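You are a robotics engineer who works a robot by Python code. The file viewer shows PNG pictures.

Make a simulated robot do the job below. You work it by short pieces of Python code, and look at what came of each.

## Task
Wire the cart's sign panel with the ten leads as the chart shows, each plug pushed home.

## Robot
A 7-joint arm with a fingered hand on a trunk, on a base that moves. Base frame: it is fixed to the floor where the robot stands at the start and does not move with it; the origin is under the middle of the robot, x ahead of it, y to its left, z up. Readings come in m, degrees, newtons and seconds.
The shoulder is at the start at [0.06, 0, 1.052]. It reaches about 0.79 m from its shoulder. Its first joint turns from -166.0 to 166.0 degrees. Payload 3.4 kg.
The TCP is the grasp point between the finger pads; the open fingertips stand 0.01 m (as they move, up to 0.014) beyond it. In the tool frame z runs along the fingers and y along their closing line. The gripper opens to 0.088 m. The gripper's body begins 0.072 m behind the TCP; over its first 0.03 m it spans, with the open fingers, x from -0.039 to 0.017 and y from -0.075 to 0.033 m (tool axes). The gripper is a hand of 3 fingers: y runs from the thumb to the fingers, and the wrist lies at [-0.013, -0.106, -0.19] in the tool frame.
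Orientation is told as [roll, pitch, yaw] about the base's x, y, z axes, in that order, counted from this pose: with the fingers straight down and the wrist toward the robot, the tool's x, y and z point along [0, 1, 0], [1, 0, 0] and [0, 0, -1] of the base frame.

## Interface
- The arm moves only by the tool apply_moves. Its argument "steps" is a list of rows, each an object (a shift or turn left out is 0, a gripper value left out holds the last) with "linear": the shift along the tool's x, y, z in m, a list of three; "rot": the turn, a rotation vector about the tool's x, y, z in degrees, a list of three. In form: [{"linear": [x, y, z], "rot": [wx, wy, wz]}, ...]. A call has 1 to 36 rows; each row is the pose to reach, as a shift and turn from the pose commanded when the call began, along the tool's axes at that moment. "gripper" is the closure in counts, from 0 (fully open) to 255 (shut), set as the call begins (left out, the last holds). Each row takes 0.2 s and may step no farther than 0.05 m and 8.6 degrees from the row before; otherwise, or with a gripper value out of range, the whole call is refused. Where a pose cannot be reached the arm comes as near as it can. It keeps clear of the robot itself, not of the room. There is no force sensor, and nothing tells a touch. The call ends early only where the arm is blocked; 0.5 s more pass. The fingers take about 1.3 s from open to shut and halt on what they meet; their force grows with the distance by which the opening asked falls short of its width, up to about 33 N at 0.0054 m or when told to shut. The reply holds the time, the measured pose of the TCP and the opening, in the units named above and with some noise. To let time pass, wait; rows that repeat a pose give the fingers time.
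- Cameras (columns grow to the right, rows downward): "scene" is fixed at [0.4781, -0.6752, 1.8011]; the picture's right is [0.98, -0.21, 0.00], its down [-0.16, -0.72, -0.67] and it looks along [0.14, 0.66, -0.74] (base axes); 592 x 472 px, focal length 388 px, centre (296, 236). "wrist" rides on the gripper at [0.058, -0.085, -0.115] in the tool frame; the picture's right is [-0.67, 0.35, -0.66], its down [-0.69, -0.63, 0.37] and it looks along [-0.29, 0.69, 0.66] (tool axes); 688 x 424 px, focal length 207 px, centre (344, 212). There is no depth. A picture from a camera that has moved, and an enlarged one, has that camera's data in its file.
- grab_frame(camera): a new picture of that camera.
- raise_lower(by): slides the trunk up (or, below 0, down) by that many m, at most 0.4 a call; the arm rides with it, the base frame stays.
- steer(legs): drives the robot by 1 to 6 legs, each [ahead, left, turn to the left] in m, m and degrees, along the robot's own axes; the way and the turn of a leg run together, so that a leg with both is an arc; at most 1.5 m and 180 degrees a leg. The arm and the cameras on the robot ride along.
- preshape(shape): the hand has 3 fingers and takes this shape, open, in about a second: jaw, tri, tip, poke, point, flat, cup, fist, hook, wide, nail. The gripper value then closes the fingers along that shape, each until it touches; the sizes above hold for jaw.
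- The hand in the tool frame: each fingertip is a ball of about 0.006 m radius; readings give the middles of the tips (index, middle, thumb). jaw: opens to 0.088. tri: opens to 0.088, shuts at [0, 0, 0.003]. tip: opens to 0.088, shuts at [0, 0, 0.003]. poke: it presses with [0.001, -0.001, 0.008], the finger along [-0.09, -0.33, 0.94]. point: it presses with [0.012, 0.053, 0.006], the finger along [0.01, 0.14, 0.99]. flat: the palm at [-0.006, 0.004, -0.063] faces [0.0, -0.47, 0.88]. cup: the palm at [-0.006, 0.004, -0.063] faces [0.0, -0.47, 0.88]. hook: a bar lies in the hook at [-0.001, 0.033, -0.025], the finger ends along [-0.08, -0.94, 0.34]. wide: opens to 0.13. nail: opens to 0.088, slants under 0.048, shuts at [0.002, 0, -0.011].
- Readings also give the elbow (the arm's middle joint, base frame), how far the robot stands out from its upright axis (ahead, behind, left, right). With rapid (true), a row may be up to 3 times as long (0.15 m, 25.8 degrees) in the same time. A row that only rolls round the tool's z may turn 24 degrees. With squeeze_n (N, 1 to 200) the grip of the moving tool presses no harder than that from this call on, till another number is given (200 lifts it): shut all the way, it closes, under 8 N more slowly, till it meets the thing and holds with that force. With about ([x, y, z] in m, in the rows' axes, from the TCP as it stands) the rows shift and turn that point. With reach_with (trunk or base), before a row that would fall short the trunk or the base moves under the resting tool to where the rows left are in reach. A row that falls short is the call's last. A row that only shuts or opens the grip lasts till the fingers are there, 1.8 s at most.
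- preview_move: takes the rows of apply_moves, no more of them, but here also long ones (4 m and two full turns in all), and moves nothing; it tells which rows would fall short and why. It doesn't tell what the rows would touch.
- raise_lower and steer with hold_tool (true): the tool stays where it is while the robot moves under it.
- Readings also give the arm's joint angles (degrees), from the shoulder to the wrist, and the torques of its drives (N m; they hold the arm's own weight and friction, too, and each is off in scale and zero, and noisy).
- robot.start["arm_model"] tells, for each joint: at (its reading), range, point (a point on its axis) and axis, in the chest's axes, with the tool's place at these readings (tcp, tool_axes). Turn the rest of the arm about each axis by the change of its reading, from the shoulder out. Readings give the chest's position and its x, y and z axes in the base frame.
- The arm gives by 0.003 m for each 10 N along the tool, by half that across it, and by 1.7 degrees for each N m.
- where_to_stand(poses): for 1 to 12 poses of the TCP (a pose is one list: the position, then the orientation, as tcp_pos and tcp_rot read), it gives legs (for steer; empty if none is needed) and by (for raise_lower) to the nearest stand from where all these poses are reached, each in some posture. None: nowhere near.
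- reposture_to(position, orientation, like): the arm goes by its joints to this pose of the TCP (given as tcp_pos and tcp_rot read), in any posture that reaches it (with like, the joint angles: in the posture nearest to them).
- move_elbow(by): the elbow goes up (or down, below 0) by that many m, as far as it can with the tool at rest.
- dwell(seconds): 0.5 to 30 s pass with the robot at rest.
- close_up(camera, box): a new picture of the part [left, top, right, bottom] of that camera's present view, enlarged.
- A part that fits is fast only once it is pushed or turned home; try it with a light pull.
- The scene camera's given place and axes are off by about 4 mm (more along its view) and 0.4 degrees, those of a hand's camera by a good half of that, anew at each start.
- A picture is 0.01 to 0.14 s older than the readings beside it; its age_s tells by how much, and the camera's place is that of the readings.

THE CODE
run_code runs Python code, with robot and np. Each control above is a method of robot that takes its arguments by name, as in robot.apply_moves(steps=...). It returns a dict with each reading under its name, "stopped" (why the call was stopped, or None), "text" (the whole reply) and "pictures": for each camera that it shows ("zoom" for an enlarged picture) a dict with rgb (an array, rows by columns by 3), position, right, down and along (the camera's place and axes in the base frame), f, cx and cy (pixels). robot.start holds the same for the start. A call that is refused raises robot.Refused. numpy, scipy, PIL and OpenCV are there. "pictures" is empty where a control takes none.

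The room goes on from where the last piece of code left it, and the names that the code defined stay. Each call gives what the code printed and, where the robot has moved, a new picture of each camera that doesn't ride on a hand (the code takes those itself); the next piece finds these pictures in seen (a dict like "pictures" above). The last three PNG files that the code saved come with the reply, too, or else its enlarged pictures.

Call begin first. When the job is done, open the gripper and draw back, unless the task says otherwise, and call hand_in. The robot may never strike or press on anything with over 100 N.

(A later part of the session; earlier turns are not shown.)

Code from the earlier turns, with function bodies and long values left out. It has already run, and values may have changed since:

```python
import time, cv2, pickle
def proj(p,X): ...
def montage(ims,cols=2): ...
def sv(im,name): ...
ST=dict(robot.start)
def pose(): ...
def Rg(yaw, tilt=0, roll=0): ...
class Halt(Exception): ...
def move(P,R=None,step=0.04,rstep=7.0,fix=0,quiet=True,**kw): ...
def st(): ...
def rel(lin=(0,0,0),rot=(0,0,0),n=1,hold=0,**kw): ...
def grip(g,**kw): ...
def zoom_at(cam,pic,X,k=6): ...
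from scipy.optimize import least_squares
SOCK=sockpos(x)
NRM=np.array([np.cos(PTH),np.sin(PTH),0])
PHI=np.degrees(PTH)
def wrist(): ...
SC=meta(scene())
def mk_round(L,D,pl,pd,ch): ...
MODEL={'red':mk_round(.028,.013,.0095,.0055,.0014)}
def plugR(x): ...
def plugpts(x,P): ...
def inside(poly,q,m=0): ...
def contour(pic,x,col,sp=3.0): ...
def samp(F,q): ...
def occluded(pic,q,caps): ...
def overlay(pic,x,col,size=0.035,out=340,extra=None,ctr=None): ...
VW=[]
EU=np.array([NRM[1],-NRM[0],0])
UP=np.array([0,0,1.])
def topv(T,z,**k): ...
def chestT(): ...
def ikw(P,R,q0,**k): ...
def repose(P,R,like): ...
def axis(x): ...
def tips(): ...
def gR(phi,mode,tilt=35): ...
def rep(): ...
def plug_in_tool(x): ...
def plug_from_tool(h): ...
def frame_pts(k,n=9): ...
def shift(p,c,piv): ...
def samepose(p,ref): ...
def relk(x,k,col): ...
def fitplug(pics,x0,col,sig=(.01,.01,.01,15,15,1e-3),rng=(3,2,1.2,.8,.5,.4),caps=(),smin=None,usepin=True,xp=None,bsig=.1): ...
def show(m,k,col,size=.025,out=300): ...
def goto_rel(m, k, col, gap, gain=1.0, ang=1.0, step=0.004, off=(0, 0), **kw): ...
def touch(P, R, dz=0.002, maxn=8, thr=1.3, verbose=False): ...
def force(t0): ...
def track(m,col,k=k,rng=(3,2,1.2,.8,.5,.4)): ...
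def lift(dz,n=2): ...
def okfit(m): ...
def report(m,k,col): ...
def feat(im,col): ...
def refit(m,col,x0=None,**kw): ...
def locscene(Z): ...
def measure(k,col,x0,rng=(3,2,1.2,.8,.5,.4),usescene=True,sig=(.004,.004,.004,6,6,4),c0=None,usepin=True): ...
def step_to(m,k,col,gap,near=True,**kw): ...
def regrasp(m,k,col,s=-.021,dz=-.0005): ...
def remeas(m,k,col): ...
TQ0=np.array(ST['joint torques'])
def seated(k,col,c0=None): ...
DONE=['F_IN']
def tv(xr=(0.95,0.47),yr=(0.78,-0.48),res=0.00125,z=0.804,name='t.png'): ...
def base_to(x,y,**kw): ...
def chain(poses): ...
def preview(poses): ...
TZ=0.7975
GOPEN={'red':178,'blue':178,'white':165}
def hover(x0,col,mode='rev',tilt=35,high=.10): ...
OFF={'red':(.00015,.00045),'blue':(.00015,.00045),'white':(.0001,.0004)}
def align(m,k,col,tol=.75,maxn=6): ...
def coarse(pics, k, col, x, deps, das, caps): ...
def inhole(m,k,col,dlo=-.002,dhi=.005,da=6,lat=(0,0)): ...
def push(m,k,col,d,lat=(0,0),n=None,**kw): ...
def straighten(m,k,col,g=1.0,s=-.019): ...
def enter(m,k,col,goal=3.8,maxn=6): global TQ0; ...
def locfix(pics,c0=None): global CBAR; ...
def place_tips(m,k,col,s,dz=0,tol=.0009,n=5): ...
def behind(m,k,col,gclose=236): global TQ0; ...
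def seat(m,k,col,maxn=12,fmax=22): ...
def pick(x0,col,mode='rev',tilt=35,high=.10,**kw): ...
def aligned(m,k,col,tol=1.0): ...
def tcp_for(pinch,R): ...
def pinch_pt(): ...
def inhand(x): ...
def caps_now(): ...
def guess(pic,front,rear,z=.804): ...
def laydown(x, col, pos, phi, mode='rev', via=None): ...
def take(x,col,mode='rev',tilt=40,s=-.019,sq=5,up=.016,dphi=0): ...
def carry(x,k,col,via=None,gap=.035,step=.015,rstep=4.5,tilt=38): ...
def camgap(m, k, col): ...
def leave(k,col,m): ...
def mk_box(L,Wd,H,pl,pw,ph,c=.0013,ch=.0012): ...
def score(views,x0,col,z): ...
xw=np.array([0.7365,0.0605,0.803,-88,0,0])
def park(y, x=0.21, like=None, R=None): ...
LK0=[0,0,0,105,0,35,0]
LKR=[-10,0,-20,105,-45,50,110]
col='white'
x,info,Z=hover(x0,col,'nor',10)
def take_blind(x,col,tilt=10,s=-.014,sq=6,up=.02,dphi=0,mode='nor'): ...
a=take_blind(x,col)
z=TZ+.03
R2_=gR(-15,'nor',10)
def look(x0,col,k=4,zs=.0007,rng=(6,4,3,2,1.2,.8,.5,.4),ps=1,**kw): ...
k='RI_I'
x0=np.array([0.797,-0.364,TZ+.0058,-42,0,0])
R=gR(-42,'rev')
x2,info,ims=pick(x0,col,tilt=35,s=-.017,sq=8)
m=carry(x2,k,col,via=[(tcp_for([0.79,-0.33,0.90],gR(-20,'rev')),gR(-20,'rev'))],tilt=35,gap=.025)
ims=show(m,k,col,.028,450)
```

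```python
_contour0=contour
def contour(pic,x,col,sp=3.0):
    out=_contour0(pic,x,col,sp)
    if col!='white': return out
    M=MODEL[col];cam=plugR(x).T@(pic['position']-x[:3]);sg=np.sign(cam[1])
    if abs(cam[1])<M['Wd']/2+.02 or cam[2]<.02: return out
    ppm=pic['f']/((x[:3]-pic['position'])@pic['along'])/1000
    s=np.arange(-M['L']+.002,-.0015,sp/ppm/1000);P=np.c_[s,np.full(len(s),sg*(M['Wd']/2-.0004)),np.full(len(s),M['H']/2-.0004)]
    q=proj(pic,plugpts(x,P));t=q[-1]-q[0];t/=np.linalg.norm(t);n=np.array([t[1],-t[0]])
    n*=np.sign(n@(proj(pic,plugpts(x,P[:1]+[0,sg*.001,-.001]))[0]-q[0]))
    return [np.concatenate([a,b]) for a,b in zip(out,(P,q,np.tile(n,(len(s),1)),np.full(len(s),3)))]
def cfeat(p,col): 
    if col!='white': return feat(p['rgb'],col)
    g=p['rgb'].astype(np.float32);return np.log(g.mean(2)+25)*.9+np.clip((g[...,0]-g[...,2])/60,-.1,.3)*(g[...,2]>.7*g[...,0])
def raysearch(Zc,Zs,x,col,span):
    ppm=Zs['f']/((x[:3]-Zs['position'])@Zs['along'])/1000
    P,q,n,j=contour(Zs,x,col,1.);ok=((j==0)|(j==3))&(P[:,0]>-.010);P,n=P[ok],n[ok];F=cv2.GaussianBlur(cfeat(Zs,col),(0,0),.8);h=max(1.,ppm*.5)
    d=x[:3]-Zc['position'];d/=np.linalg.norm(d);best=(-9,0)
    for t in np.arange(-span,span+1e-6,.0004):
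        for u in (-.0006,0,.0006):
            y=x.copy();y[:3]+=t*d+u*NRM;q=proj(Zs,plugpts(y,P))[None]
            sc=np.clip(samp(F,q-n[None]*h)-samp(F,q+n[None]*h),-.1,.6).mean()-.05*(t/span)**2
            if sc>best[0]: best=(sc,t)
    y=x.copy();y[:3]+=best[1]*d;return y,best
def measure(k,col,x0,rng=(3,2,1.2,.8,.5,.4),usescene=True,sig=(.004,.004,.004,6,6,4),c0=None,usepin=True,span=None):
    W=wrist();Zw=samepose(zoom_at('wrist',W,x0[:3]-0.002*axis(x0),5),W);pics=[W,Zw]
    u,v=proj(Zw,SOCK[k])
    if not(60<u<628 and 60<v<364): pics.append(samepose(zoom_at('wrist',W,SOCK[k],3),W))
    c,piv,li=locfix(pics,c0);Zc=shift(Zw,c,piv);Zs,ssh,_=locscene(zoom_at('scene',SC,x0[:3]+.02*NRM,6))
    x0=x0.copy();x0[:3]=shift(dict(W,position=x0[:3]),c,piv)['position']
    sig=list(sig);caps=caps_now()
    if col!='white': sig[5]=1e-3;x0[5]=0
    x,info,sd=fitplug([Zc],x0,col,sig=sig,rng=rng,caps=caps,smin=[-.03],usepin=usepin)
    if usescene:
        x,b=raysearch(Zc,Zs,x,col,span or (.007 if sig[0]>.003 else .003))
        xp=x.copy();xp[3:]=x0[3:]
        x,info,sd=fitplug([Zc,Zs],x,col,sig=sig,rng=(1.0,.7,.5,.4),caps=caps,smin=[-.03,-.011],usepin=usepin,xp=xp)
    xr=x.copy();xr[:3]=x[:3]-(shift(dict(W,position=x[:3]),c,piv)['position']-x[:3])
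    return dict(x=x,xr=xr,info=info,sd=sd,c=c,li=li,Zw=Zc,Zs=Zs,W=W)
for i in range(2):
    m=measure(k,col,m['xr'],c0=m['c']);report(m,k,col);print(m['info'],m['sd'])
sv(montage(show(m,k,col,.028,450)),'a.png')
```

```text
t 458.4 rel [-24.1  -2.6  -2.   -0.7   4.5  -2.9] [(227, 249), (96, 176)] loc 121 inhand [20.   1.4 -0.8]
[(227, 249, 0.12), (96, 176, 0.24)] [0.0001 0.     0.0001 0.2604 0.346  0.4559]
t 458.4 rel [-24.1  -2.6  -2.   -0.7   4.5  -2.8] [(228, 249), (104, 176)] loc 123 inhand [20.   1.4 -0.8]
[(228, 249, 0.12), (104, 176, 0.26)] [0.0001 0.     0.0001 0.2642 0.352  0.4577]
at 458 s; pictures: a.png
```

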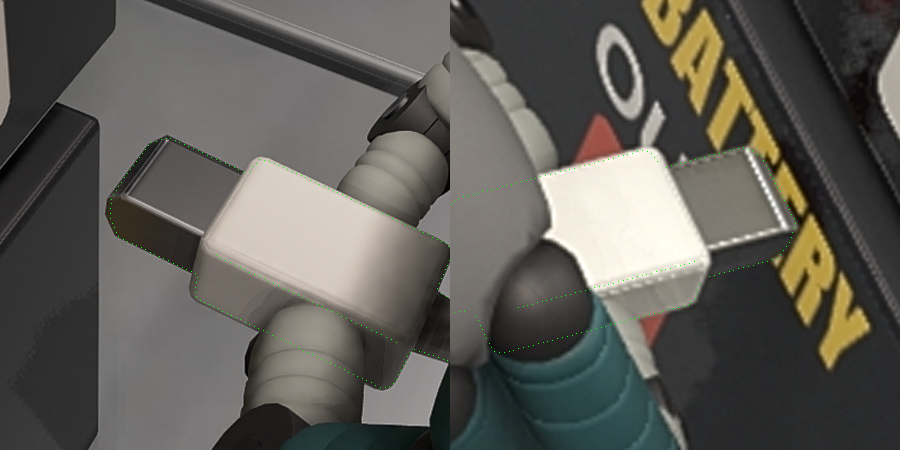

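```python
MODEL['white']=mk_box(.0272,.0168,.0118,.0133,.012,.0078)
def coarse(pics,k,col,x,deps,das,caps):
    pl=MODEL[col]['pl'];o=OFF[col];T=SOCK[k]-o[0]*EU+o[1]*UP;dat=[]
    for p in pics:
        ppm=p['f']/((x[:3]-p['position'])@p['along'])/1000
        P,q,n,j=contour(p,x,col,max(1.,ppm*.7));ok=(j!=1)
        if ppm>3.2: ok&=~occluded(p,q,caps)
        dat.append((p,P[ok],n[ok],cv2.GaussianBlur(cfeat(p,col),(0,0),max(.7,ppm*.25)),max(1.,ppm*.45)))
    best=(-1e9,None)
    for d in deps:
        for a in das:
            for b in das:
                y=x.copy();y[3]+=a;y[4]+=b;y[:3]=T+(d-pl)*axis(y);sc=-0.0002*(a*a+b*b)
                for p,P,n,F,h in dat:
                    q=proj(p,plugpts(y,P))[None];sc+=np.clip(samp(F,q-n[None]*h)-samp(F,q+n[None]*h),0,.4).mean()
                if sc>best[0]: best=(sc,y)
    return best[1]
def align(m,k,col,tol=.75,maxn=6):
    o=OFF[col];ims=[]
    m=step_to(m,k,col,.018,near=False,ang=.9,off=o,step=.006);ims+=show(m,k,col)
    r=relk(m['x'],k,col)
    if abs(r[3:]).max()>2: m=step_to(m,k,col,.014,near=False,ang=.8,off=o,step=.006)
    m=step_to(m,k,col,.009,ang=.5,off=o)
    m=step_to(m,k,col,.0035,ang=0,off=o,gain=.9)
    for i in range(maxn):
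        r=relk(m['x'],k,col);e=np.hypot(r[1]-o[0]*1e3,r[2]-o[1]*1e3)
        if e<tol and r[0]>-3.0 or r[0]>.8: break
        m=step_to(m,k,col,.0018 if e<2 else .003,ang=0,off=o,gain=.7)
    ims+=show(m,k,col,.028)
    return m,ims
m,ims=align(m,k,col);print('camgap',camgap(m,k,col));sv(montage(ims,4),'a.png')
```

```text
t 459.5 rel [-17.5  -0.3   0.4  -0.5   0.7   2.2] [(201, 258), (128, 172)] loc 113 inhand [18.5  2.5 -1.9]
t 460.2 rel [-13.6   0.4   0.4  -0.7  -0.5   1.4] [(199, 256), (122, 172)] loc 118 inhand [19.5  2.  -2.6]
t 461.2 rel [-9.   0.5  0.8 -0.6 -0.1  1.9] [(142, 161), (60, 85)] loc 116 inhand [19.4  3.5 -1.9]
t 462.0 rel [-4.1 -0.2  0.3 -0.6  0.2  2.2] [(157, 171), (63, 84)] loc 109 inhand [18.5  1.  -3. ]
t 462.6 rel [-1.1 -0.4  0.7 -0.6  0.2  1.9] [(135, 154), (63, 84)] loc 102 inhand [18.7  3.6 -2.2]
camgap 0.02310325649786906
at 463 s; pictures: scene, a.png
```

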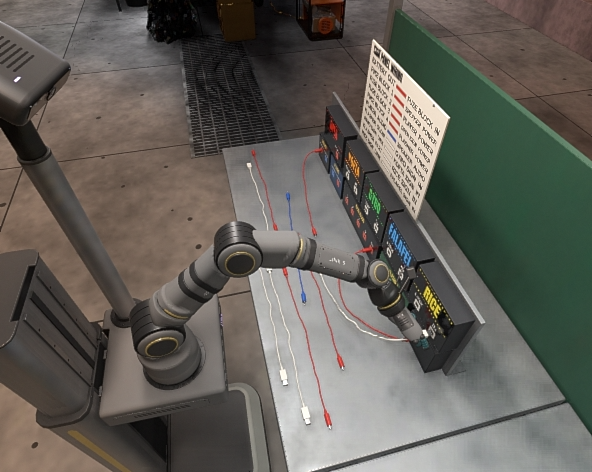

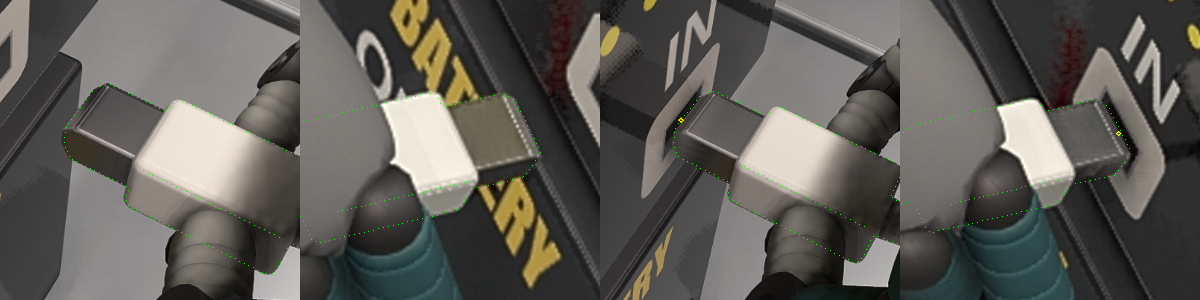

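```python
def drive(m,k,col,sq=12,maxn=12,fmax=24):
    pl=MODEL[col]['pl']*1000;home=0
    m=push(m,k,col,0,gripper=255,squeeze_n=sq,n=1)
    for i in range(maxn):
        r=relk(m['x'],k,col);big=max(abs(r[3]),abs(r[4]));ih=inhand(m['xr'])[0]
        if m['info'][0][0]<.4*m['info'][0][1]: print('poor fit');return m,False
        if r[0]>pl-.7:
            home+=1
            if home>=2: return m,True
        if big>7 or ih[0]<12 or m['F'][0]<-fmax: print('slant, slip or force');return m,False
        m=push(m,k,col,.0005 if (big>3.5 and not home) else .002 if big>2 else .003,straighten(m,k,col,.8))
    return m,False
m=enter(m,k,col);ims=show(m,k,col,.03)
ok=False
if relk(m['x'],k,col)[0]>2.5: m,ok=drive(m,k,col,18)
ims+=show(m,k,col,.03);print(ok);sv(montage(ims,4),'a.png')
```

```text
t 463.2 in [ 1.8 -0.4  0.4 -0.2 -0.7  2.9] [(186, 247), (102, 275)] inhand [19.9  0.9 -1.5] F [-2.  0. -0.]
t 463.8 in [ 8.1 -0.4  0.1 -0.4 -0.7  3.3] [(137, 244), (93, 274)] inhand [24.8  1.6 -0.3] F [-3.  0. -0.]
t 464.3 in [ 8.3 -0.6  0.4 -1.1  0.   3.9] [(124, 236), (88, 277)] inhand [24.2  2.1 -0.8] F [-1. -0.  0.]
t 465.3 in [ 6.6 -0.1 -0.6  1.4 -4.2  3.1] [(113, 204), (88, 270)] inhand [19.4  2.5 -2.6] F [-3. -2. -1.]
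t 466.4 in [ 6.   0.1 -0.1  0.4 -0.4  2.4] [(157, 191), (84, 274)] inhand [17.4  2.9 -2.2] F [-4. -1.  0.]
t 467.0 in [12.6 -0.3  0.2 -0.7 -0.   3.2] [(127, 234), (81, 275)] inhand [23.3  1.7 -1.6] F [-7. -2. -0.]
t 467.6 in [10.6 -0.1  0.2 -0.3 -2.2  3.3] [(131, 229), (90, 272)] inhand [19.9  1.1 -1.1] F [-10.  -2.  -1.]
t 468.1 in [ 8.8  0.3  0.2  0.1 -1.1  3. ] [(173, 238), (80, 276)] inhand [18.9  1.3 -1.5] F [-12.  -1.  -0.]
t 468.7 in [12.6  0.4  0.3  0.3 -0.3  3.4] [(151, 200), (82, 276)] inhand [17.   1.6 -1.2] F [-10.  -1.   0.]
t 469.3 in [12.9  0.7  0.7  0.9  1.3  3.4] [(144, 203), (79, 276)] inhand [15.8  1.8 -1.2] F [-16.  -1.  -0.]
True
at 469 s; pictures: scene, a.png
```

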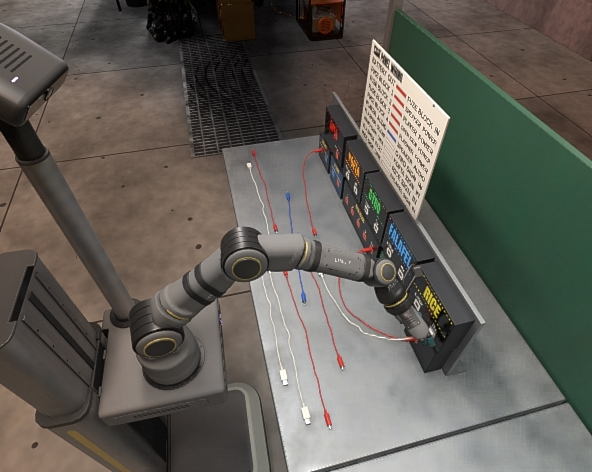

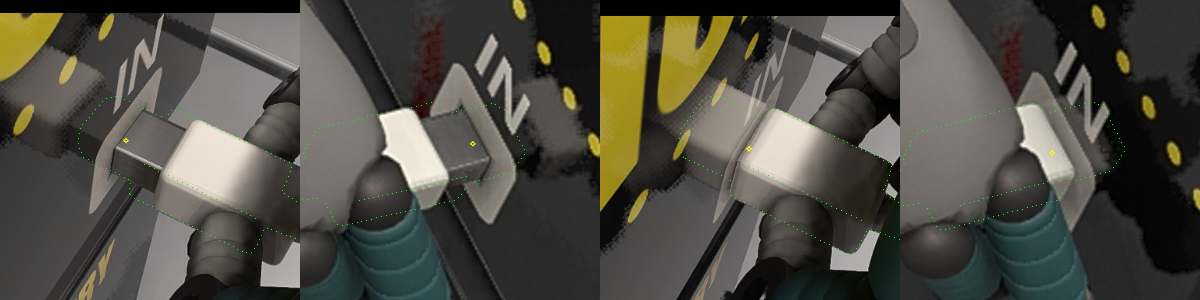

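```python
m,ims=leave(k,col,m);ims+=show(m,k,col,.035)
sv(montage(ims,4),'a.png')
DONE.append(k)
p,R=pose();move(p-0.04*NRM+0.06*UP,R);move([0.70,-0.25,1.12],Rg(-70,-25));base_to(0.2,0.2);st()
tv(yr=(0.4,-0.48),res=.001);
```

```text
t 474.3 in [12.4  0.6  0.8  0.5  3.6  1.1] [(216, 265), (145, 277)] inhand [ 38.3   2.2 -22. ] F [ 0.  0. -0.]
t 480.1 tcp [0.6812, 0.1462, 1.1209] [24.6, -0.2, -69.8] w 0.0329 q [-14.5, -10.0, -9.6, 111.1, -40.5, 52.4, 100.4] base [0.2039, 0.1943, -0.1] chest z 1.0513 elbow [0.2502, 0.1875, 1.315]
at 480 s; pictures: scene, a.png, t.png
```

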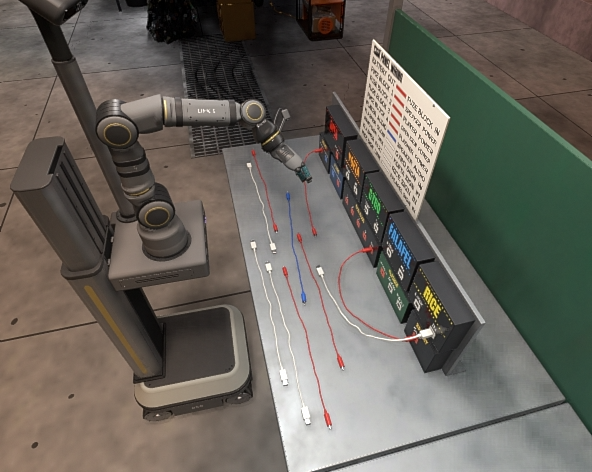

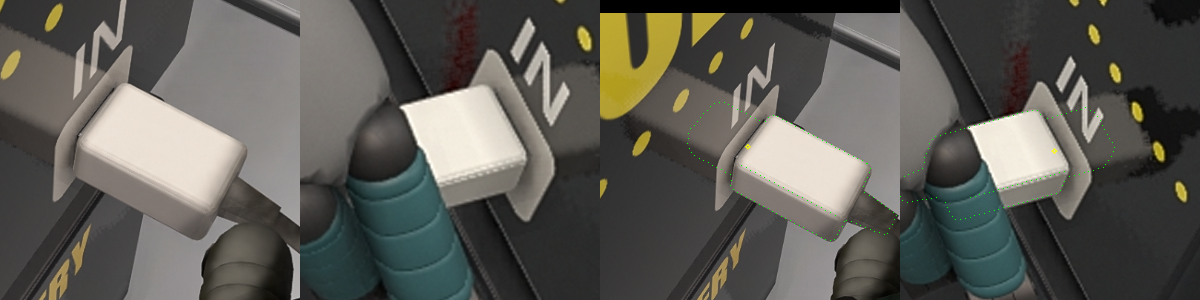

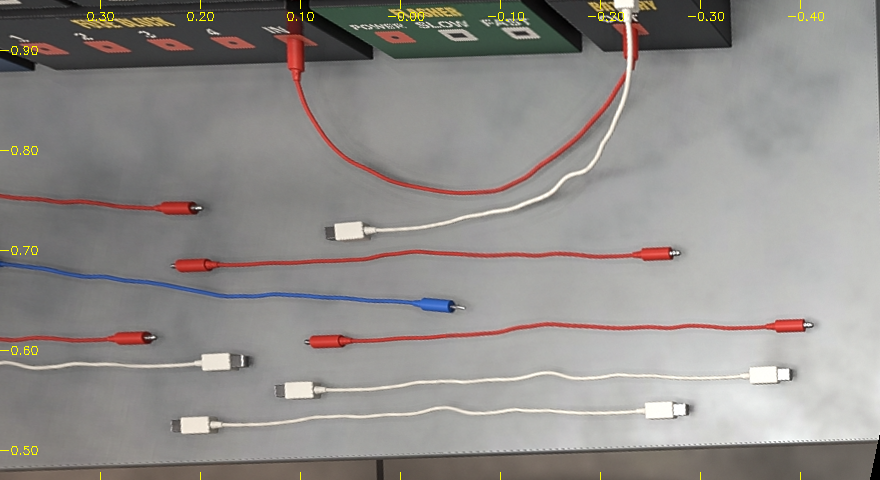

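```python
def push(m,k,col,d,lat=(0,0),n=None,**kw):
    v=d*NRM-lat[0]*EU+lat[1]*UP;p0=pinch_pt()
    rel(pose()[1].T@v,n=n or max(1,int(np.linalg.norm(v)/.002)),hold=1,**kw)
    adv=(pinch_pt()-p0)@NRM
    return inhole(m,k,col,dlo=min(adv,0)-.0015,dhi=max(adv,0)+.0018,lat=lat)
def plugin(x2,k,col,via=None,tilt=36,gap=.03,sq=None):
    m=carry(x2,k,col,via=via,tilt=tilt,gap=gap);ims=show(m,k,col,.028)
    if not okfit(m): sv(montage(show(m,k,col,.05,450)),'a.png');raise Halt('lost at carry')
    global M_;M_=m
    m,i2=align(m,k,col);M_=m;cg=camgap(m,k,col);print('camgap',round(cg,4));ims+=i2[2:]
    if not aligned(m,k,col) or cg<.011: sv(montage(ims,4),'a.png');raise Halt('not aligned')
    m=enter(m,k,col);M_=m
    if relk(m['x'],k,col)[0]<2.5: sv(montage(ims+show(m,k,col,.03),4),'a.png');raise Halt('not entered')
    m,ok=drive(m,k,col,sq or (18 if col=='white' else 12));M_=m
    if not ok: sv(montage(ims+show(m,k,col,.03),4),'a.png');raise Halt('not home')
    m,i3=leave(k,col,m);M_=m;DONE.append(k)
    sv(montage(ims[2:4]+i3,4),'a.png');return m
base_to(0.21,-0.03)
k='FL_F';x0=np.array([0.718,0.063,TZ+.0059,92,0,0]);R=gR(92,'rev')
print(preview([(x0[:3]+[0,0,.2],R),(x0[:3]-.018*axis(x0),R),(SOCK[k]-.05*NRM,gR(PHI,'rev')),(SOCK[k]-.02*NRM,gR(PHI,'rev'))]))
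move([0.70,0.02,1.02],R)
x2,info,ims=pick(x0,col,tilt=35,s=-.018,sq=8);sv(montage(ims,3),'a.png');st()
```

```text
True
look [ 0.7177  0.0664  0.8027 95.062   0.2852 -3.3419] [(221, 364, 0.16)]
down True 0.8073 (array([22.4,  0.6, -4.5]), array([89.2, -1.5, -3.1])) [(227, 366, 0.13)]
lifted (array([24.2,  4.6, -4.8]), array([ 80.9, -17.7,  -3. ])) [(219, 317, 0.03)] 0.0104
t 498.2 tcp [0.7168, 0.0528, 0.8096] [35.3, 0.2, 5.3] w 0.0104 q [-123.9, -63.1, -125.3, 113.3, 10.0, 0.6, -34.4] base [0.2056, -0.0318, -0.1] chest z 1.0525 elbow [0.4227, -0.2126, 1.1528]
at 498 s; pictures: scene, a.png
```

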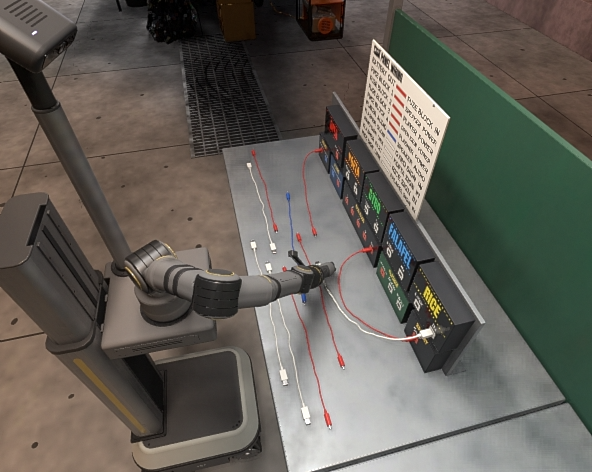

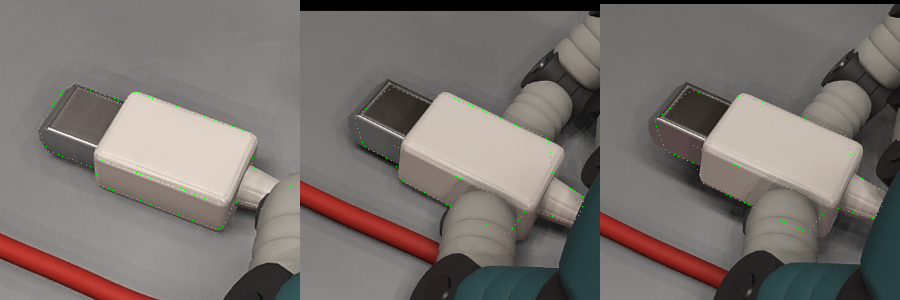

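```python
def mk_top():
    M=MODEL['white'];L,Wd,H=M['L'],M['Wd'],M['H'];c=.001
    P=np.array([[(-L/2)+a*(L/2-.0004-c+c*np.cos(t)),b*(Wd/2-.0004-c+c*np.sin(t)),H/2-.0004] for a in(-1,1) for b in(-1,1) for t in np.linspace(0,np.pi/2,3)])
    MODEL['wtop']=dict(parts=[P])
mk_top()
def fitplug(pics,x0,col,sig=(.01,.01,.01,15,15,1e-3),rng=(3,2,1.2,.8,.5,.4),caps=(),smin=None,usepin=True,xp=None,bsig=.1):
    n_=len(pics);x=np.r_[np.array(x0,float),np.zeros(n_)];xp=x.copy() if xp is None else np.r_[xp,np.zeros(n_)];sig=np.r_[np.array(sig,float),np.full(n_,bsig)]
    smin=smin or [-1]*n_
    Fs=[(cv2.GaussianBlur(feat(p['rgb'],col),(0,0),.8) if col!='white' else None,cv2.GaussianBlur(p['rgb'].astype(np.float32),(0,0),.9),cv2.GaussianBlur(p['rgb'].astype(np.float32),(0,0),2.)) for p in pics]
    for rr in rng:
        data=[];top=col=='white' and rr>1.1
        for p,(F,G,G2),sm in zip(pics,Fs,smin):
            ppm=p['f']/((x[:3]-p['position'])@p['along'])/1000
            P,q,n,j=contour(p,x,'wtop' if top else col,max(1.0,ppm*.4));h,w=G.shape[:2]
            ok=(q[:,0]>3)&(q[:,0]<w-3)&(q[:,1]>3)&(q[:,1]<h-3)&(P[:,0]>sm)
            if ppm>3.2 and not top: ok&=~occluded(p,q,caps)
            if not usepin or rr>1.3: ok&=j!=1
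            P,q,n,j=P[ok],q[ok],n[ok],j[ok]
            if len(P)==0: data.append((p,P,q,n,np.zeros(0),ppm));continue
            Rr=max(2.5,rr*ppm);s=np.arange(-Rr,Rr+.01,.5);Q=q[:,None]+n[:,None]*s[None,:,None];dd=n[:,None]*(max(1.,ppm*.5) if top else 1.)
            GG=G2 if top and ppm>3.2 else G
            Gi,Go=samp(GG,Q-dd),samp(GG,Q+dd)
            g=np.linalg.norm(Go-Gi,axis=2)/(np.linalg.norm(samp(GG,Q),axis=2)+60)*2.2
            if col!='white':
                gf=samp(F,Q-dd)-samp(F,Q+dd);g=np.where((j==1)[:,None],g*.6,gf)
            elif top:
                br=Gi.mean(2);ref=np.percentile(br,85);warm=np.clip((Gi[...,0]-Gi[...,2]-2)/8,.2,1)
                g=g*np.where(Gi.sum(2)>Go.sum(2),1.5,.4)*np.clip(br/ref,0,1)**3*warm
            else:
                sgn=(Gi.sum(2)>Go.sum(2));g=np.where((j==1)[:,None],g*1.2,g*np.where(sgn,2.0,.7))
            gs=np.minimum(g,.6)*np.exp(-.5*(s/Rr/1.0)**2)[None]+1e-3*g
            b=gs.argmax(1);ar=np.arange(len(b));gm=g[ar,b]
            wn=np.maximum(g-0.5*gm[:,None],0)*(abs(s[None]-s[b][:,None])<=2.5);sb=(wn*s).sum(1)/(wn.sum(1)+1e-9)
            wt=np.clip((gm-.05)/.2,0,1)*(b>0)*(b<len(s)-1)*(.5 if top else 1)
            data.append((p,P,q+n*sb[:,None],n,wt,ppm))
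        def errs(y): return [((proj(p,plugpts(y,P))-q)*n).sum(1)/ppm+y[6+i] if len(P) else np.zeros(0) for i,(p,P,q,n,wt,ppm) in enumerate(data)]
        sg=sig.copy()
        if top: sg[4:6]=np.minimum(sg[4:6],1.)
        def res(y,sc):
            o=[]
            for e,(p,P,q,n,wt,ppm) in zip(errs(y),data):
                c=max(sc,.6/ppm);o.append(wt*np.sign(e)*np.sqrt(np.log1p((e/c)**2))*c/max(.3,.9/ppm))
            return np.concatenate(o+[(y-xp)/sg])
        s_=least_squares(res,x,args=(rr*.3,),x_scale=[.001]*3+[3]*3+[.3]*n_,max_nfev=15);x=s_.x
    info=[(int(((d[4]>.3)&(abs(e)<max(.2,.7/d[5]))).sum()),len(e),round(float(x[6+i]),2)) for i,(e,d) in enumerate(zip(errs(x),data))]
    sd=np.sqrt(np.diag(np.linalg.inv(s_.jac.T@s_.jac)))[:6]
    return x[:6],info,sd
ims=[]
for ph,s_ in ((92,.020),(97,.024)):
    xg=np.r_[pinch_pt(),ph,0,0];xg[:3]+=s_*axis(xg)
    x2,info,sd,Z=look(xg,col,5,zs=.001,ps=5,rng=(5,4,3,2,1.5,1.2,1,.8,.6,.4));print(inhand(x2),info);ims.append(overlay(Z,x2,col,.03,400))
for v in VW:
    xx,info,sd=fitplug([v],xw+[.003,-.003,0,5,0,0],col,sig=(.02,.02,.0007,20,1,1),rng=(6,4,3,2,1.2,.8,.5,.4));print(xx,info)
sv(montage(ims),'a.png')
```

```text
(array([23.3,  2.8, -0.8]), array([91. , -2.6, -1.6])) [(248, 326, -0.01)]
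(array([23.3,  2.6, -0.5]), array([92.1, -1.2, -1.8])) [(235, 327, -0.03)]
[  0.7397   0.0605   0.8038 -86.2217   0.0695   5.223 ] [(357, 412, 0.03)]
[  0.7405   0.0604   0.8031 -85.873   -0.211    3.022 ] [(352, 435, 0.09)]
[  0.7416   0.0626   0.8029 -85.571   -0.9185   4.0672] [(476, 568, 0.15)]
at 498 s; pictures: a.png
```

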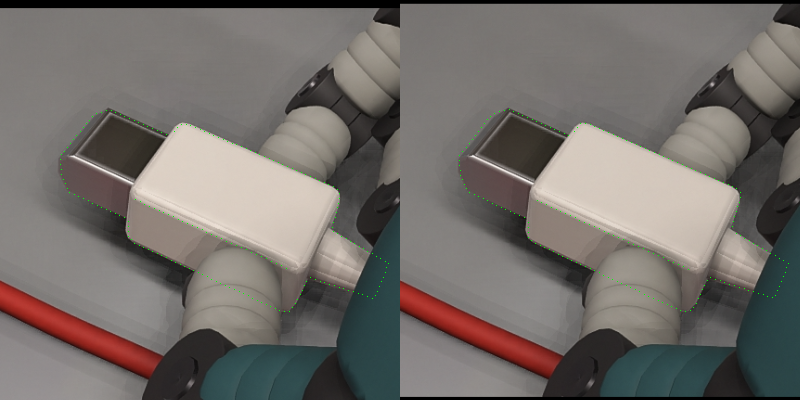

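```python
IE=[.0004,.0004]
def contour(pic,x,col,sp=3.0):
    out=_contour0(pic,x,col,sp)
    if col!='white': return out
    M=MODEL[col];cam=plugR(x).T@(pic['position']-x[:3]);sg=np.sign(cam[1])
    if abs(cam[1])<M['Wd']/2+.02 or cam[2]<.02: return out
    ppm=pic['f']/((x[:3]-pic['position'])@pic['along'])/1000
    s=np.arange(-M['L']+.002,-.0015,sp/ppm/1000);P=np.c_[s,np.full(len(s),sg*(M['Wd']/2-IE[0])),np.full(len(s),M['H']/2-IE[1])]
    q=proj(pic,plugpts(x,P));t=q[-1]-q[0];t/=np.linalg.norm(t);n=np.array([t[1],-t[0]])
    n*=np.sign(n@(proj(pic,plugpts(x,P[:1]+[0,sg*.001,-.001]))[0]-q[0]))
    return [np.concatenate([a,b]) for a,b in zip(out,(P,q,np.tile(n,(len(s),1)),np.full(len(s),3)))]
for ie in ([.0004,.0004],[.0002,.0008],[.0001,.0012]):
    IE[:]=ie;o=[]
    for v in VW:
        xx,info,sd=fitplug([v],xw+[.003,0,0,2,0,0],col,sig=(.02,.02,.0007,20,1,3),rng=(3,2,1.2,.8,.5,.4));o.append((xx[5].round(1),info[0][0]))
    print(ie,o,fitplug([Z],x2,col,sig=(.02,.02,.001,20,3,3),rng=(1,.8,.5,.4),caps=caps_now())[0][3:])
IE[:]=[.0002,.0008]
print(preview([(pose()[0]+[0,0,.03],pose()[1]),(tcp_for([0.77,-0.06,0.85],gR(45,'rev')),gR(45,'rev')),(SOCK[k]-.05*NRM,gR(PHI,'rev')),(SOCK[k]-.01*NRM,gR(PHI,'rev'))]))
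```

```text
[0.0004, 0.0004] [(np.float64(6.0), 347), (np.float64(3.3), 351), (np.float64(4.3), 475)] [90.8976 -2.6488 -1.4874]
[0.0002, 0.0008] [(np.float64(3.8), 342), (np.float64(1.6), 370), (np.float64(2.2), 489)] [91.2019 -2.2212  0.8118]
[0.0001, 0.0012] [(np.float64(1.9), 339), (np.float64(0.5), 382), (np.float64(0.5), 490)] [90.9662 -2.5271  2.7436]
True
at 498 s; pictures: scene
```

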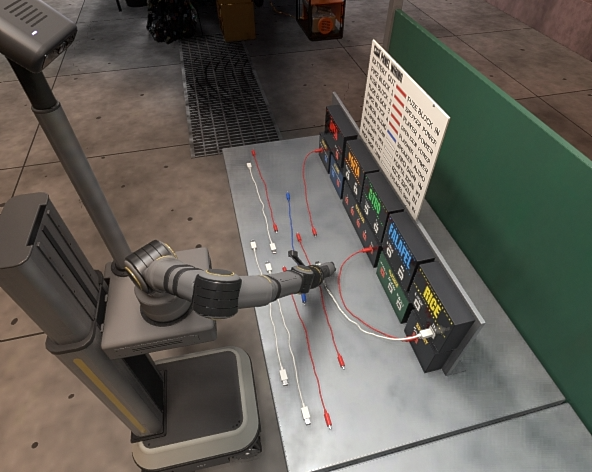

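```python
IE[:]=[.0001,.0012]
m=plugin(x2,k,col,via=[(tcp_for([0.76,-0.05,0.86],gR(50,'rev')),gR(50,'rev'))]);st()
```

```text
t 504.8 rel [-33.    1.   -2.2  -0.4   3.2   1.6] [(213, 267), (90, 148)] loc 223 inhand [21.8  2.9  0. ]
t 505.8 rel [-18.1   0.2   1.8   0.5   1.9   0.3] [(234, 266), (92, 147)] loc 193 inhand [20.2  1.6 -1.7]
t 507.0 rel [-7.5 -0.4  1.3 -0.2  1.9  0.2] [(148, 169), (55, 73)] loc 175 inhand [21.5  2.4 -1.5]
t 507.8 rel [-3.2  0.   0.5 -0.1  2.1  0.3] [(152, 171), (58, 71)] loc 191 inhand [22.8  0.1 -1.7]
t 508.3 rel [-2.1  0.   1.  -0.1  2.3  0.3] [(157, 172), (61, 73)] loc 176 inhand [22.2  1.9 -0.8]
camgap 0.0269
t 509.0 in [ 2.9 -0.  -0.  -0.2  0.4  0.8] [(179, 228), (103, 232)] inhand [22.1  2.5 -1. ] F [-1.  0. -0.]
t 510.0 in [ 4.4 -0.3 -0.3 -1.2 -1.3  0.7] [(165, 220), (92, 232)] inhand [21.1  2.  -2.6] F [-2. -0. -1.]
t 510.6 in [ 3.6 -0.7 -0.7 -2.1 -3.   0.2] [(168, 206), (88, 231)] inhand [20.4  2.2 -2.5] F [-2. -1. -1.]
t 511.1 in [ 4.2 -0.3 -0.3 -0.5 -1.2 -0.6] [(164, 205), (101, 232)] inhand [20.7  2.5 -1.6] F [-4. -0. -1.]
t 511.7 in [ 6.9  0.3  0.3  1.2  0.9 -0.8] [(172, 203), (105, 232)] inhand [20.9  1.7 -2.1] F [-5. -1. -1.]
t 512.4 in [11.6 -0.1  0.1  0.8 -0.4 -0.2] [(161, 237), (96, 231)] inhand [24.4  0.8 -1.4] F [-8. -2. -1.]
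t 513.3 in [13.   0.3 -0.5  2.5 -3.3 -0.7] [(138, 231), (95, 228)] inhand [23.5 -0.4 -3.2] F [-11.  -2.  -1.]
t 514.0 in [11.8  0.4  0.5  0.6  0.1  0.1] [(160, 232), (99, 232)] inhand [18.3  0.9 -2.1] F [-9. -1. -1.]
t 514.6 in [12.8  0.3  0.7 -0.1  0.5  0.3] [(150, 188), (94, 232)] inhand [18.4  2.6 -1.4] F [-15.  -2.  -2.]
t 520.2 in [12.5  0.4  0.6  0.2  1.8  0.5] [(207, 275), (172, 232)] inhand [ 43.1   0.1 -21. ] F [ 1. -0. -1.]
t 520.2 tcp [0.8611, -0.1464, 0.8595] [32.2, -1.7, -87.8] w 0.0327 q [-142.4, -68.4, -122.5, 80.9, 66.0, -68.5, -28.8] base [0.2056, -0.0318, -0.1] chest z 1.0506 elbow [0.4799, -0.1577, 1.1325]
at 520 s; pictures: scene, a.png
```

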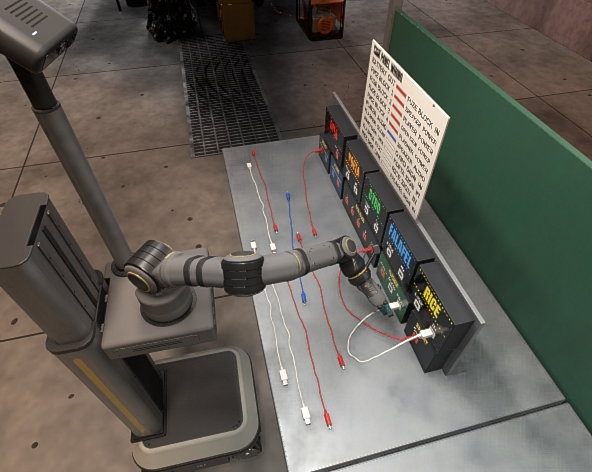

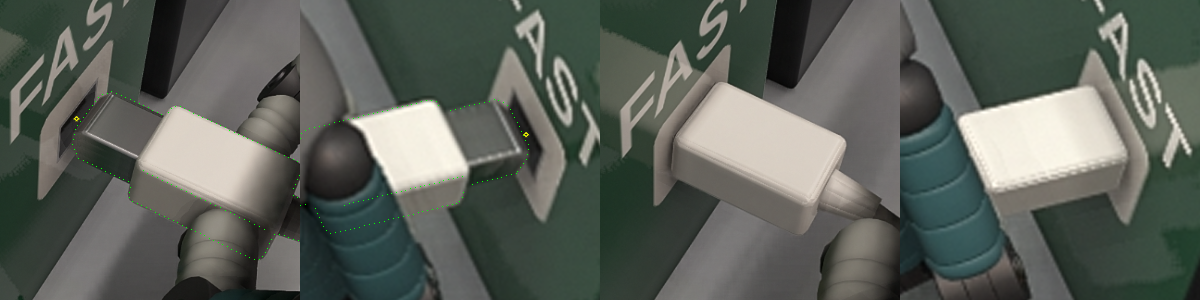

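```python
def press(m,k,col,fmax=22):
    global TQ0
    m=place_tips(m,k,col,-MODEL[col]['L']-.009,dz=0)
    grip(250,squeeze_n=8);rel(hold=2);TQ0=np.array(ST['joint torques'])
    for i in range(8):
        m=push(m,k,col,.003,(0,0))
        if m['F'][0]<-fmax or inhand(m['xr'])[0][0]<MODEL[col]['L']*1000-2: break
    im=show(m,k,col,.03)
    rel(pose()[1].T@(-0.010*NRM),n=2);grip(GOPEN[col]);rel(hold=1);rel(pose()[1].T@(-0.008*NRM+0.016*UP),n=4)
    m=inhole(m,k,col,-.002,.002,3)
    return m,im+[overlay(m[z],m['x'],None,.02,300,ctr=SOCK[k]-.008*NRM) for z in('Zw','Zs')]
m,ims=press(m,k,col);sv(montage(ims,4),'a.png')
```

```text
t 521.6 in [12.4  0.4  0.7  0.4  1.9  0.2] [(238, 295), (173, 232)] inhand [34.9  0.5  0.9] F [-0.  0.  0.]
t 525.0 in [12.4  0.1  0.2 -1.8  0.3  0.3] [(238, 272), (168, 232)] inhand [35.6  1.2 -1.1] F [-7.  0. -0.]
t 525.5 in [12.6  0.2  0.5 -0.6  0.8  0.5] [(215, 250), (177, 232)] inhand [33.5  1.  -0.3] F [-9.  1. -1.]
t 526.2 in [12.7  0.2  0.3 -0.5  0.2  0.4] [(221, 261), (157, 232)] inhand [31.2  0.5  0.7] F [-10.   0.  -1.]
t 526.8 in [12.4  0.4  0.8  0.   1.4 -0.9] [(224, 257), (150, 232)] inhand [29.3 -0.   1.4] F [-12.  -0.  -1.]
t 527.3 in [13.   0.2  0.6 -0.4  0.8  0.1] [(206, 236), (142, 232)] inhand [25.2 -0.3  1.1] F [-8. -1. -2.]
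t 527.9 in [12.9  0.   0.3 -0.9 -0.1  0.3] [(186, 218), (133, 232)] inhand [23.3  1.7 -1.2] F [-9. -1. -1.]
t 532.5 in [12.4 -0.   0.4 -2.1  1.5  1. ] [(210, 257), (167, 233)] inhand [ 36.4   1.1 -13.9] F [ 2.  1. -2.]
at 532 s; pictures: scene, a.png
```

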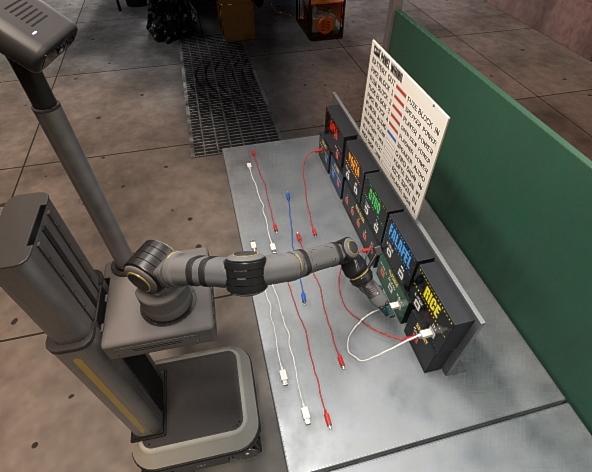

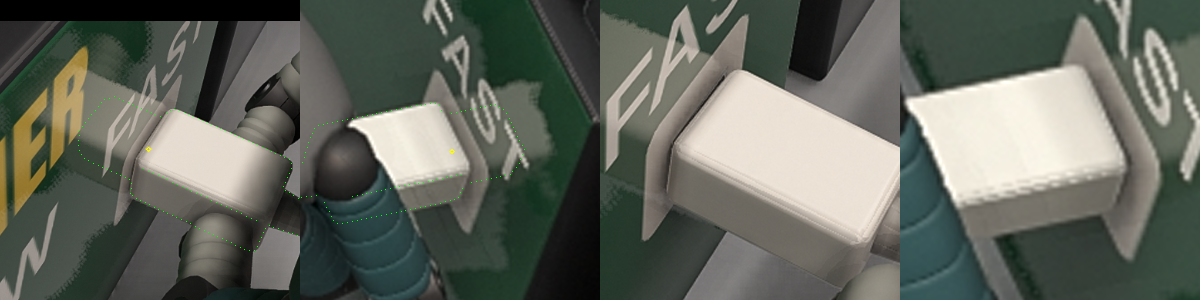

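```python
m=place_tips(m,k,col,-.020,dz=0)
grip(255,squeeze_n=10);rel(hold=3);grip(255,squeeze_n=32);rel(hold=2);TQ0=np.array(ST['joint torques']);m=inhole(m,k,col,-.002,.002,3)
for i in range(7):
    m=push(m,k,col,.003,straighten(m,k,col,.6))
    if m['F'][0]<-25 or inhand(m['xr'])[0][0]<13: break
ims=[overlay(m[z],m['x'],None,.02,300,ctr=SOCK[k]-.008*NRM) for z in('Zw','Zs')]
rel(pose()[1].T@(-0.007*NRM),n=2)
m,i2=leave(k,col,m);sv(montage(ims+i2,4),'a.png')
```

```text
t 533.9 in [12.7 -0.6 -0.1 -3.9 -0.   1.1] [(178, 270), (92, 233)] inhand [20.   0.7 -0.3] F [-1.  1.  1.]
t 538.2 in [12.2 -0.1  0.6 -3.   2.   0.3] [(178, 214), (100, 233)] inhand [19.9  0.2  0.3] F [0. 0. 0.]
t 538.8 in [12.3 -0.   0.8 -1.9  2.6 -0.1] [(168, 216), (99, 233)] inhand [19.4  0.3  0.5] F [-9.  1. -1.]
t 539.4 in [12.6  0.1  0.6 -0.5  2.  -1.1] [(152, 204), (100, 232)] inhand [19.7  1.4 -2.2] F [-12.   1.  -2.]
t 540.0 in [12.7  1.1  1.7  2.6  5.5 -0.4] [(172, 226), (80, 234)] inhand [16.9  0.7 -0.7] F [-17.   1.  -1.]
t 540.8 in [13.1  1.   1.6  2.5  4.  -0.2] [(132, 214), (81, 233)] inhand [15.   0.1 -2.3] F [-19.   0.  -3.]
t 541.5 in [13.   0.9  1.5  2.2  3.7  0.2] [(128, 220), (72, 233)] inhand [13.8 -0.  -2.6] F [-24.   1.  -4.]
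t 542.3 in [13.  -1.5 -1.  -5.2 -4.6 -0.3] [(93, 204), (60, 230)] inhand [11.3  0.9 -3.9] F [-24.   0.  -4.]
t 548.2 in [12.8 -0.1 -0.1 -0.9  0.6  1.3] [(204, 230), (109, 232)] inhand [ 37.5   0.4 -25.9] F [ 3.  2. -2.]
at 548 s; pictures: scene, a.png
```

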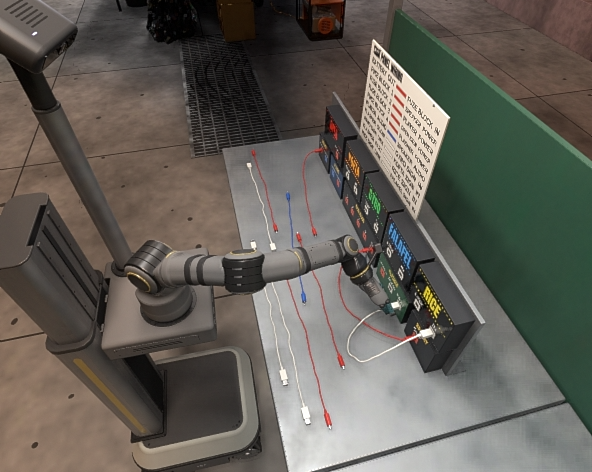

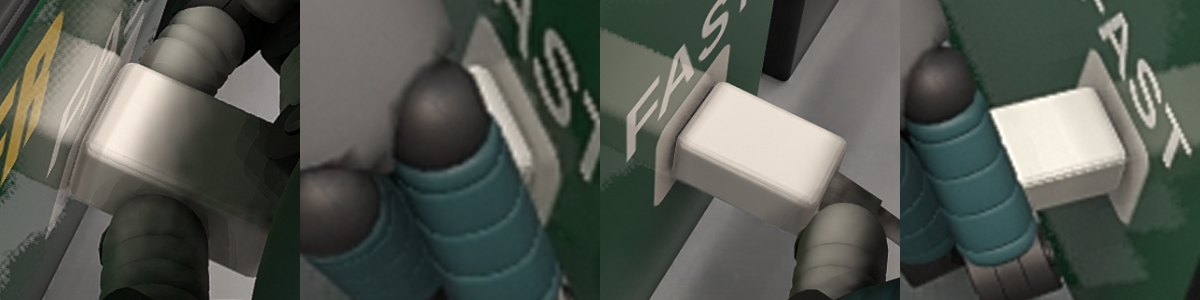

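```python
HOME={'red':9.0,'blue':12.3,'white':12.3}
def drive(m,k,col,sq=12,maxn=14,fmax=24):
    home=0
    m=push(m,k,col,0,gripper=255,squeeze_n=sq,n=1)
    for i in range(maxn):
        r=relk(m['x'],k,col);big=max(abs(r[3]),abs(r[4]));ih=inhand(m['xr'])[0]
        if m['info'][0][0]<.4*m['info'][0][1]: print('poor fit');return m,False
        home=home+1 if r[0]>HOME[col] else 0
        if home>=3 or (home>=2 and m['F'][0]<(-13 if col=='white' else -10.5)) or (home and ih[0]<14): return m,True
        if big>7 or ih[0]<12 or m['F'][0]<-fmax: print('slant, slip or force');return m,False
        m=push(m,k,col,.0005 if (big>3.5 and not home) else .002 if big>2 else .003,straighten(m,k,col,.8))
    return m,False
def away(dx=.05,dz=.10):
    p,R=pose();move(p-0.015*NRM+0.02*UP,R,step=.012);move(p-dx*NRM+dz*UP,R)
def turn(x0,col,path,tilt=10,sq=5):
    x,info,Z=hover(x0,col,'nor',tilt);im=overlay(Z,x,col,.04,300)
    if info[0][0]<.55*info[0][1]: sv(overlay(Z,x,col,.05,500),'a.png');raise Halt('look failed')
    a=take_blind(x,col,tilt,sq=sq);z=TZ+.028
    for px,py,ph in path:
        R=gR(ph,'nor',tilt);move(tcp_for([px,py,z],R),R,step=.015,rstep=5)
    move(tcp_for([px,py,TZ+.009],R),R,step=.006);grip(GOPEN[col]);rel(hold=2);move(pose()[0]+[0,0,.04],step=.012)
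    sv(np.hstack([im,cv2.resize(a,(486,300))]),'a.png')
away()
park(0.22,R=Rg(0,0),like=LK0)
col='red';k='F1'
turn(np.array([0.742,0.207,.804,-90,0,0]),col,[(0.755,0.24,-50),(0.78,0.275,-5)])
move([0.70,0.25,1.1],gR(-60,'nor',0));base_to(0.21,0.42);repose(np.array([0.68,0.36,1.12]),Rg(-90,-30),LKR)
tv(yr=(0.78,-0.1),res=.001);
```

```text
t 558.2 tcp [0.6808, 0.1742, 1.1199] [0.1, 0.1, -0.2] w 0.0327 q [2.6, -7.7, -8.1, 104.8, 7.5, 46.7, -14.3] base [0.2116, 0.225, -0.2] chest z 1.0517 elbow [0.2678, 0.2187, 1.3138]
look [  0.7433   0.2078   0.8039 -89.9267   0.1864  -0.    ] [(220, 272, -0.16)]
down True 0.8052
held gap 0.0213 0.0089
t 585.0 tcp [0.6799, 0.3611, 1.1197] [30.0, -0.2, -89.8] w 0.0272 q [-12.6, -8.1, -3.5, 109.9, -47.4, 64.3, 125.4] base [0.2113, 0.4216, -0.1] chest z 1.0451 elbow [0.2677, 0.4159, 1.3079]
at 585 s; pictures: scene, a.png, t.png
```

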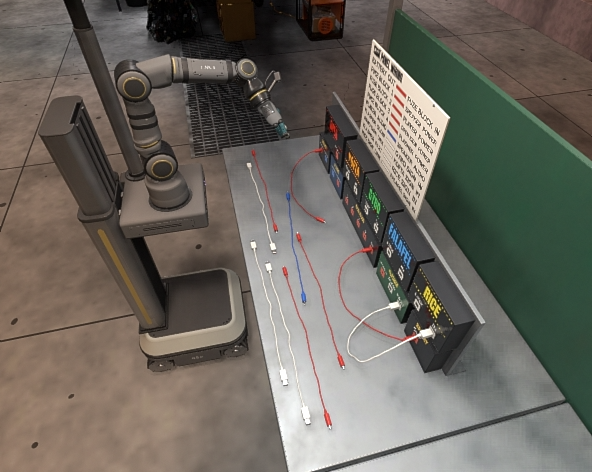

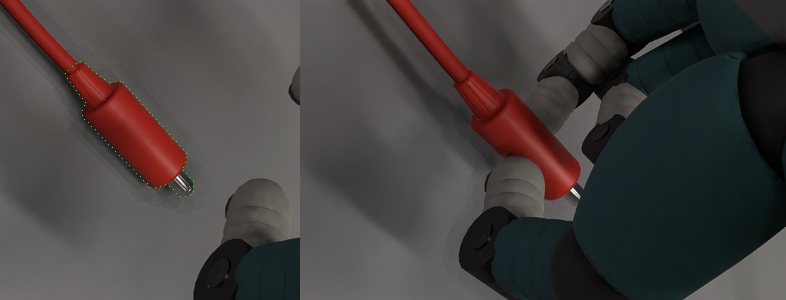

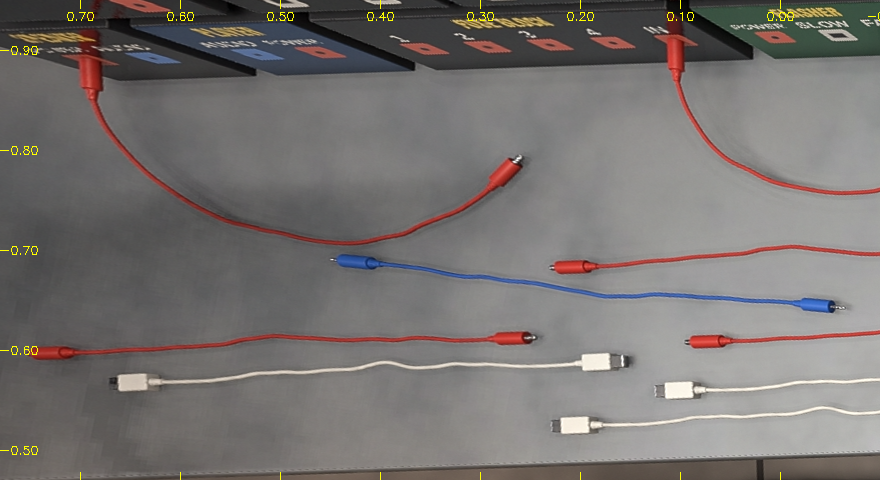

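```python
def held(x2,info):
    ih=inhand(x2)[0];return info[0][0]>.5*info[0][1] and 14<ih[0]<25 and abs(ih[1])<10 and abs(ih[2])<7 and abs(x2[4])<12
def pathok(x0,k,tilt=36):
    R=gR(x0[3],'rev',tilt);Rk=gR(PHI,'rev',tilt)
    return preview([(x0[:3]+[0,0,.14],R),(tcp_for(x0[:3]-.018*axis(x0),R),R),(tcp_for(x0[:3]-.018*axis(x0)+[0,0,.04],R),R),(tcp_for(SOCK[k]-.06*NRM,Rk),Rk),(tcp_for(SOCK[k]-.012*NRM,Rk),Rk)])
x0=np.array([0.788,0.265,.804,-46,0,0]);assert pathok(x0,k)
x2,info,ims=pick(x0,col,tilt=36);sv(montage(ims,3),'b.png');assert held(x2,info)
m=plugin(x2,k,col);st()
```

```text
look [  0.7891   0.2641   0.8038 -45.6     -0.9785   0.    ] [(218, 231, -0.15)]
down True 0.8078 (array([21.1, -1.7, -3.8]), array([-57. ,   0.5,   0. ])) [(188, 283, 0.11)]
lifted (array([18.2,  1.9,  3. ]), array([-46.9,  10.9,  -0.1])) [(195, 244, -0.05)] 0.0072
t 600.3 rel [-32.6   2.5   4.    2.2  17.8   0. ] [(160, 173), (47, 79)] loc 170 inhand [20.   1.6  5.5]
t 602.5 rel [-16.9  -0.6   1.5  -1.7   2.5  -0. ] [(135, 179), (34, 76)] loc 169 inhand [20.5  1.3 -0.4]
t 603.5 rel [-13.8  -0.6   0.5  -2.   -1.5  -0. ] [(144, 182), (28, 73)] loc 179 inhand [22.   2.4 -1.3]
t 604.4 rel [-8.7  0.7  0.2 -0.9 -0.6 -0. ] [(84, 122), (20, 46)] loc 161 inhand [19.9  3.  -1. ]
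t 605.1 rel [-3.5  0.3  0.3 -1.  -0.4 -0. ] [(67, 119), (19, 46)] loc 143 inhand [19.7  3.   1.8]
t 605.6 rel [-2.5  0.3  0.6 -1.  -0.1 -0. ] [(72, 122), (19, 46)] loc 143 inhand [20.5  2.1 -1. ]
camgap -0.0012
Traceback (most recent call last):
  File "code80", line 9, in <module>
    m=plugin(x2,k,col);st()
  File "code73", line 12, in plugin
    if not aligned(m,k,col) or cg<.011: sv(montage(ims,4),'a.png');raise Halt('not aligned')
                                                                   ^^^^^^^^^^^^^^^^^^^^^^^^^
Halt: not aligned
at 606 s; pictures: scene, b.png, a.png
```

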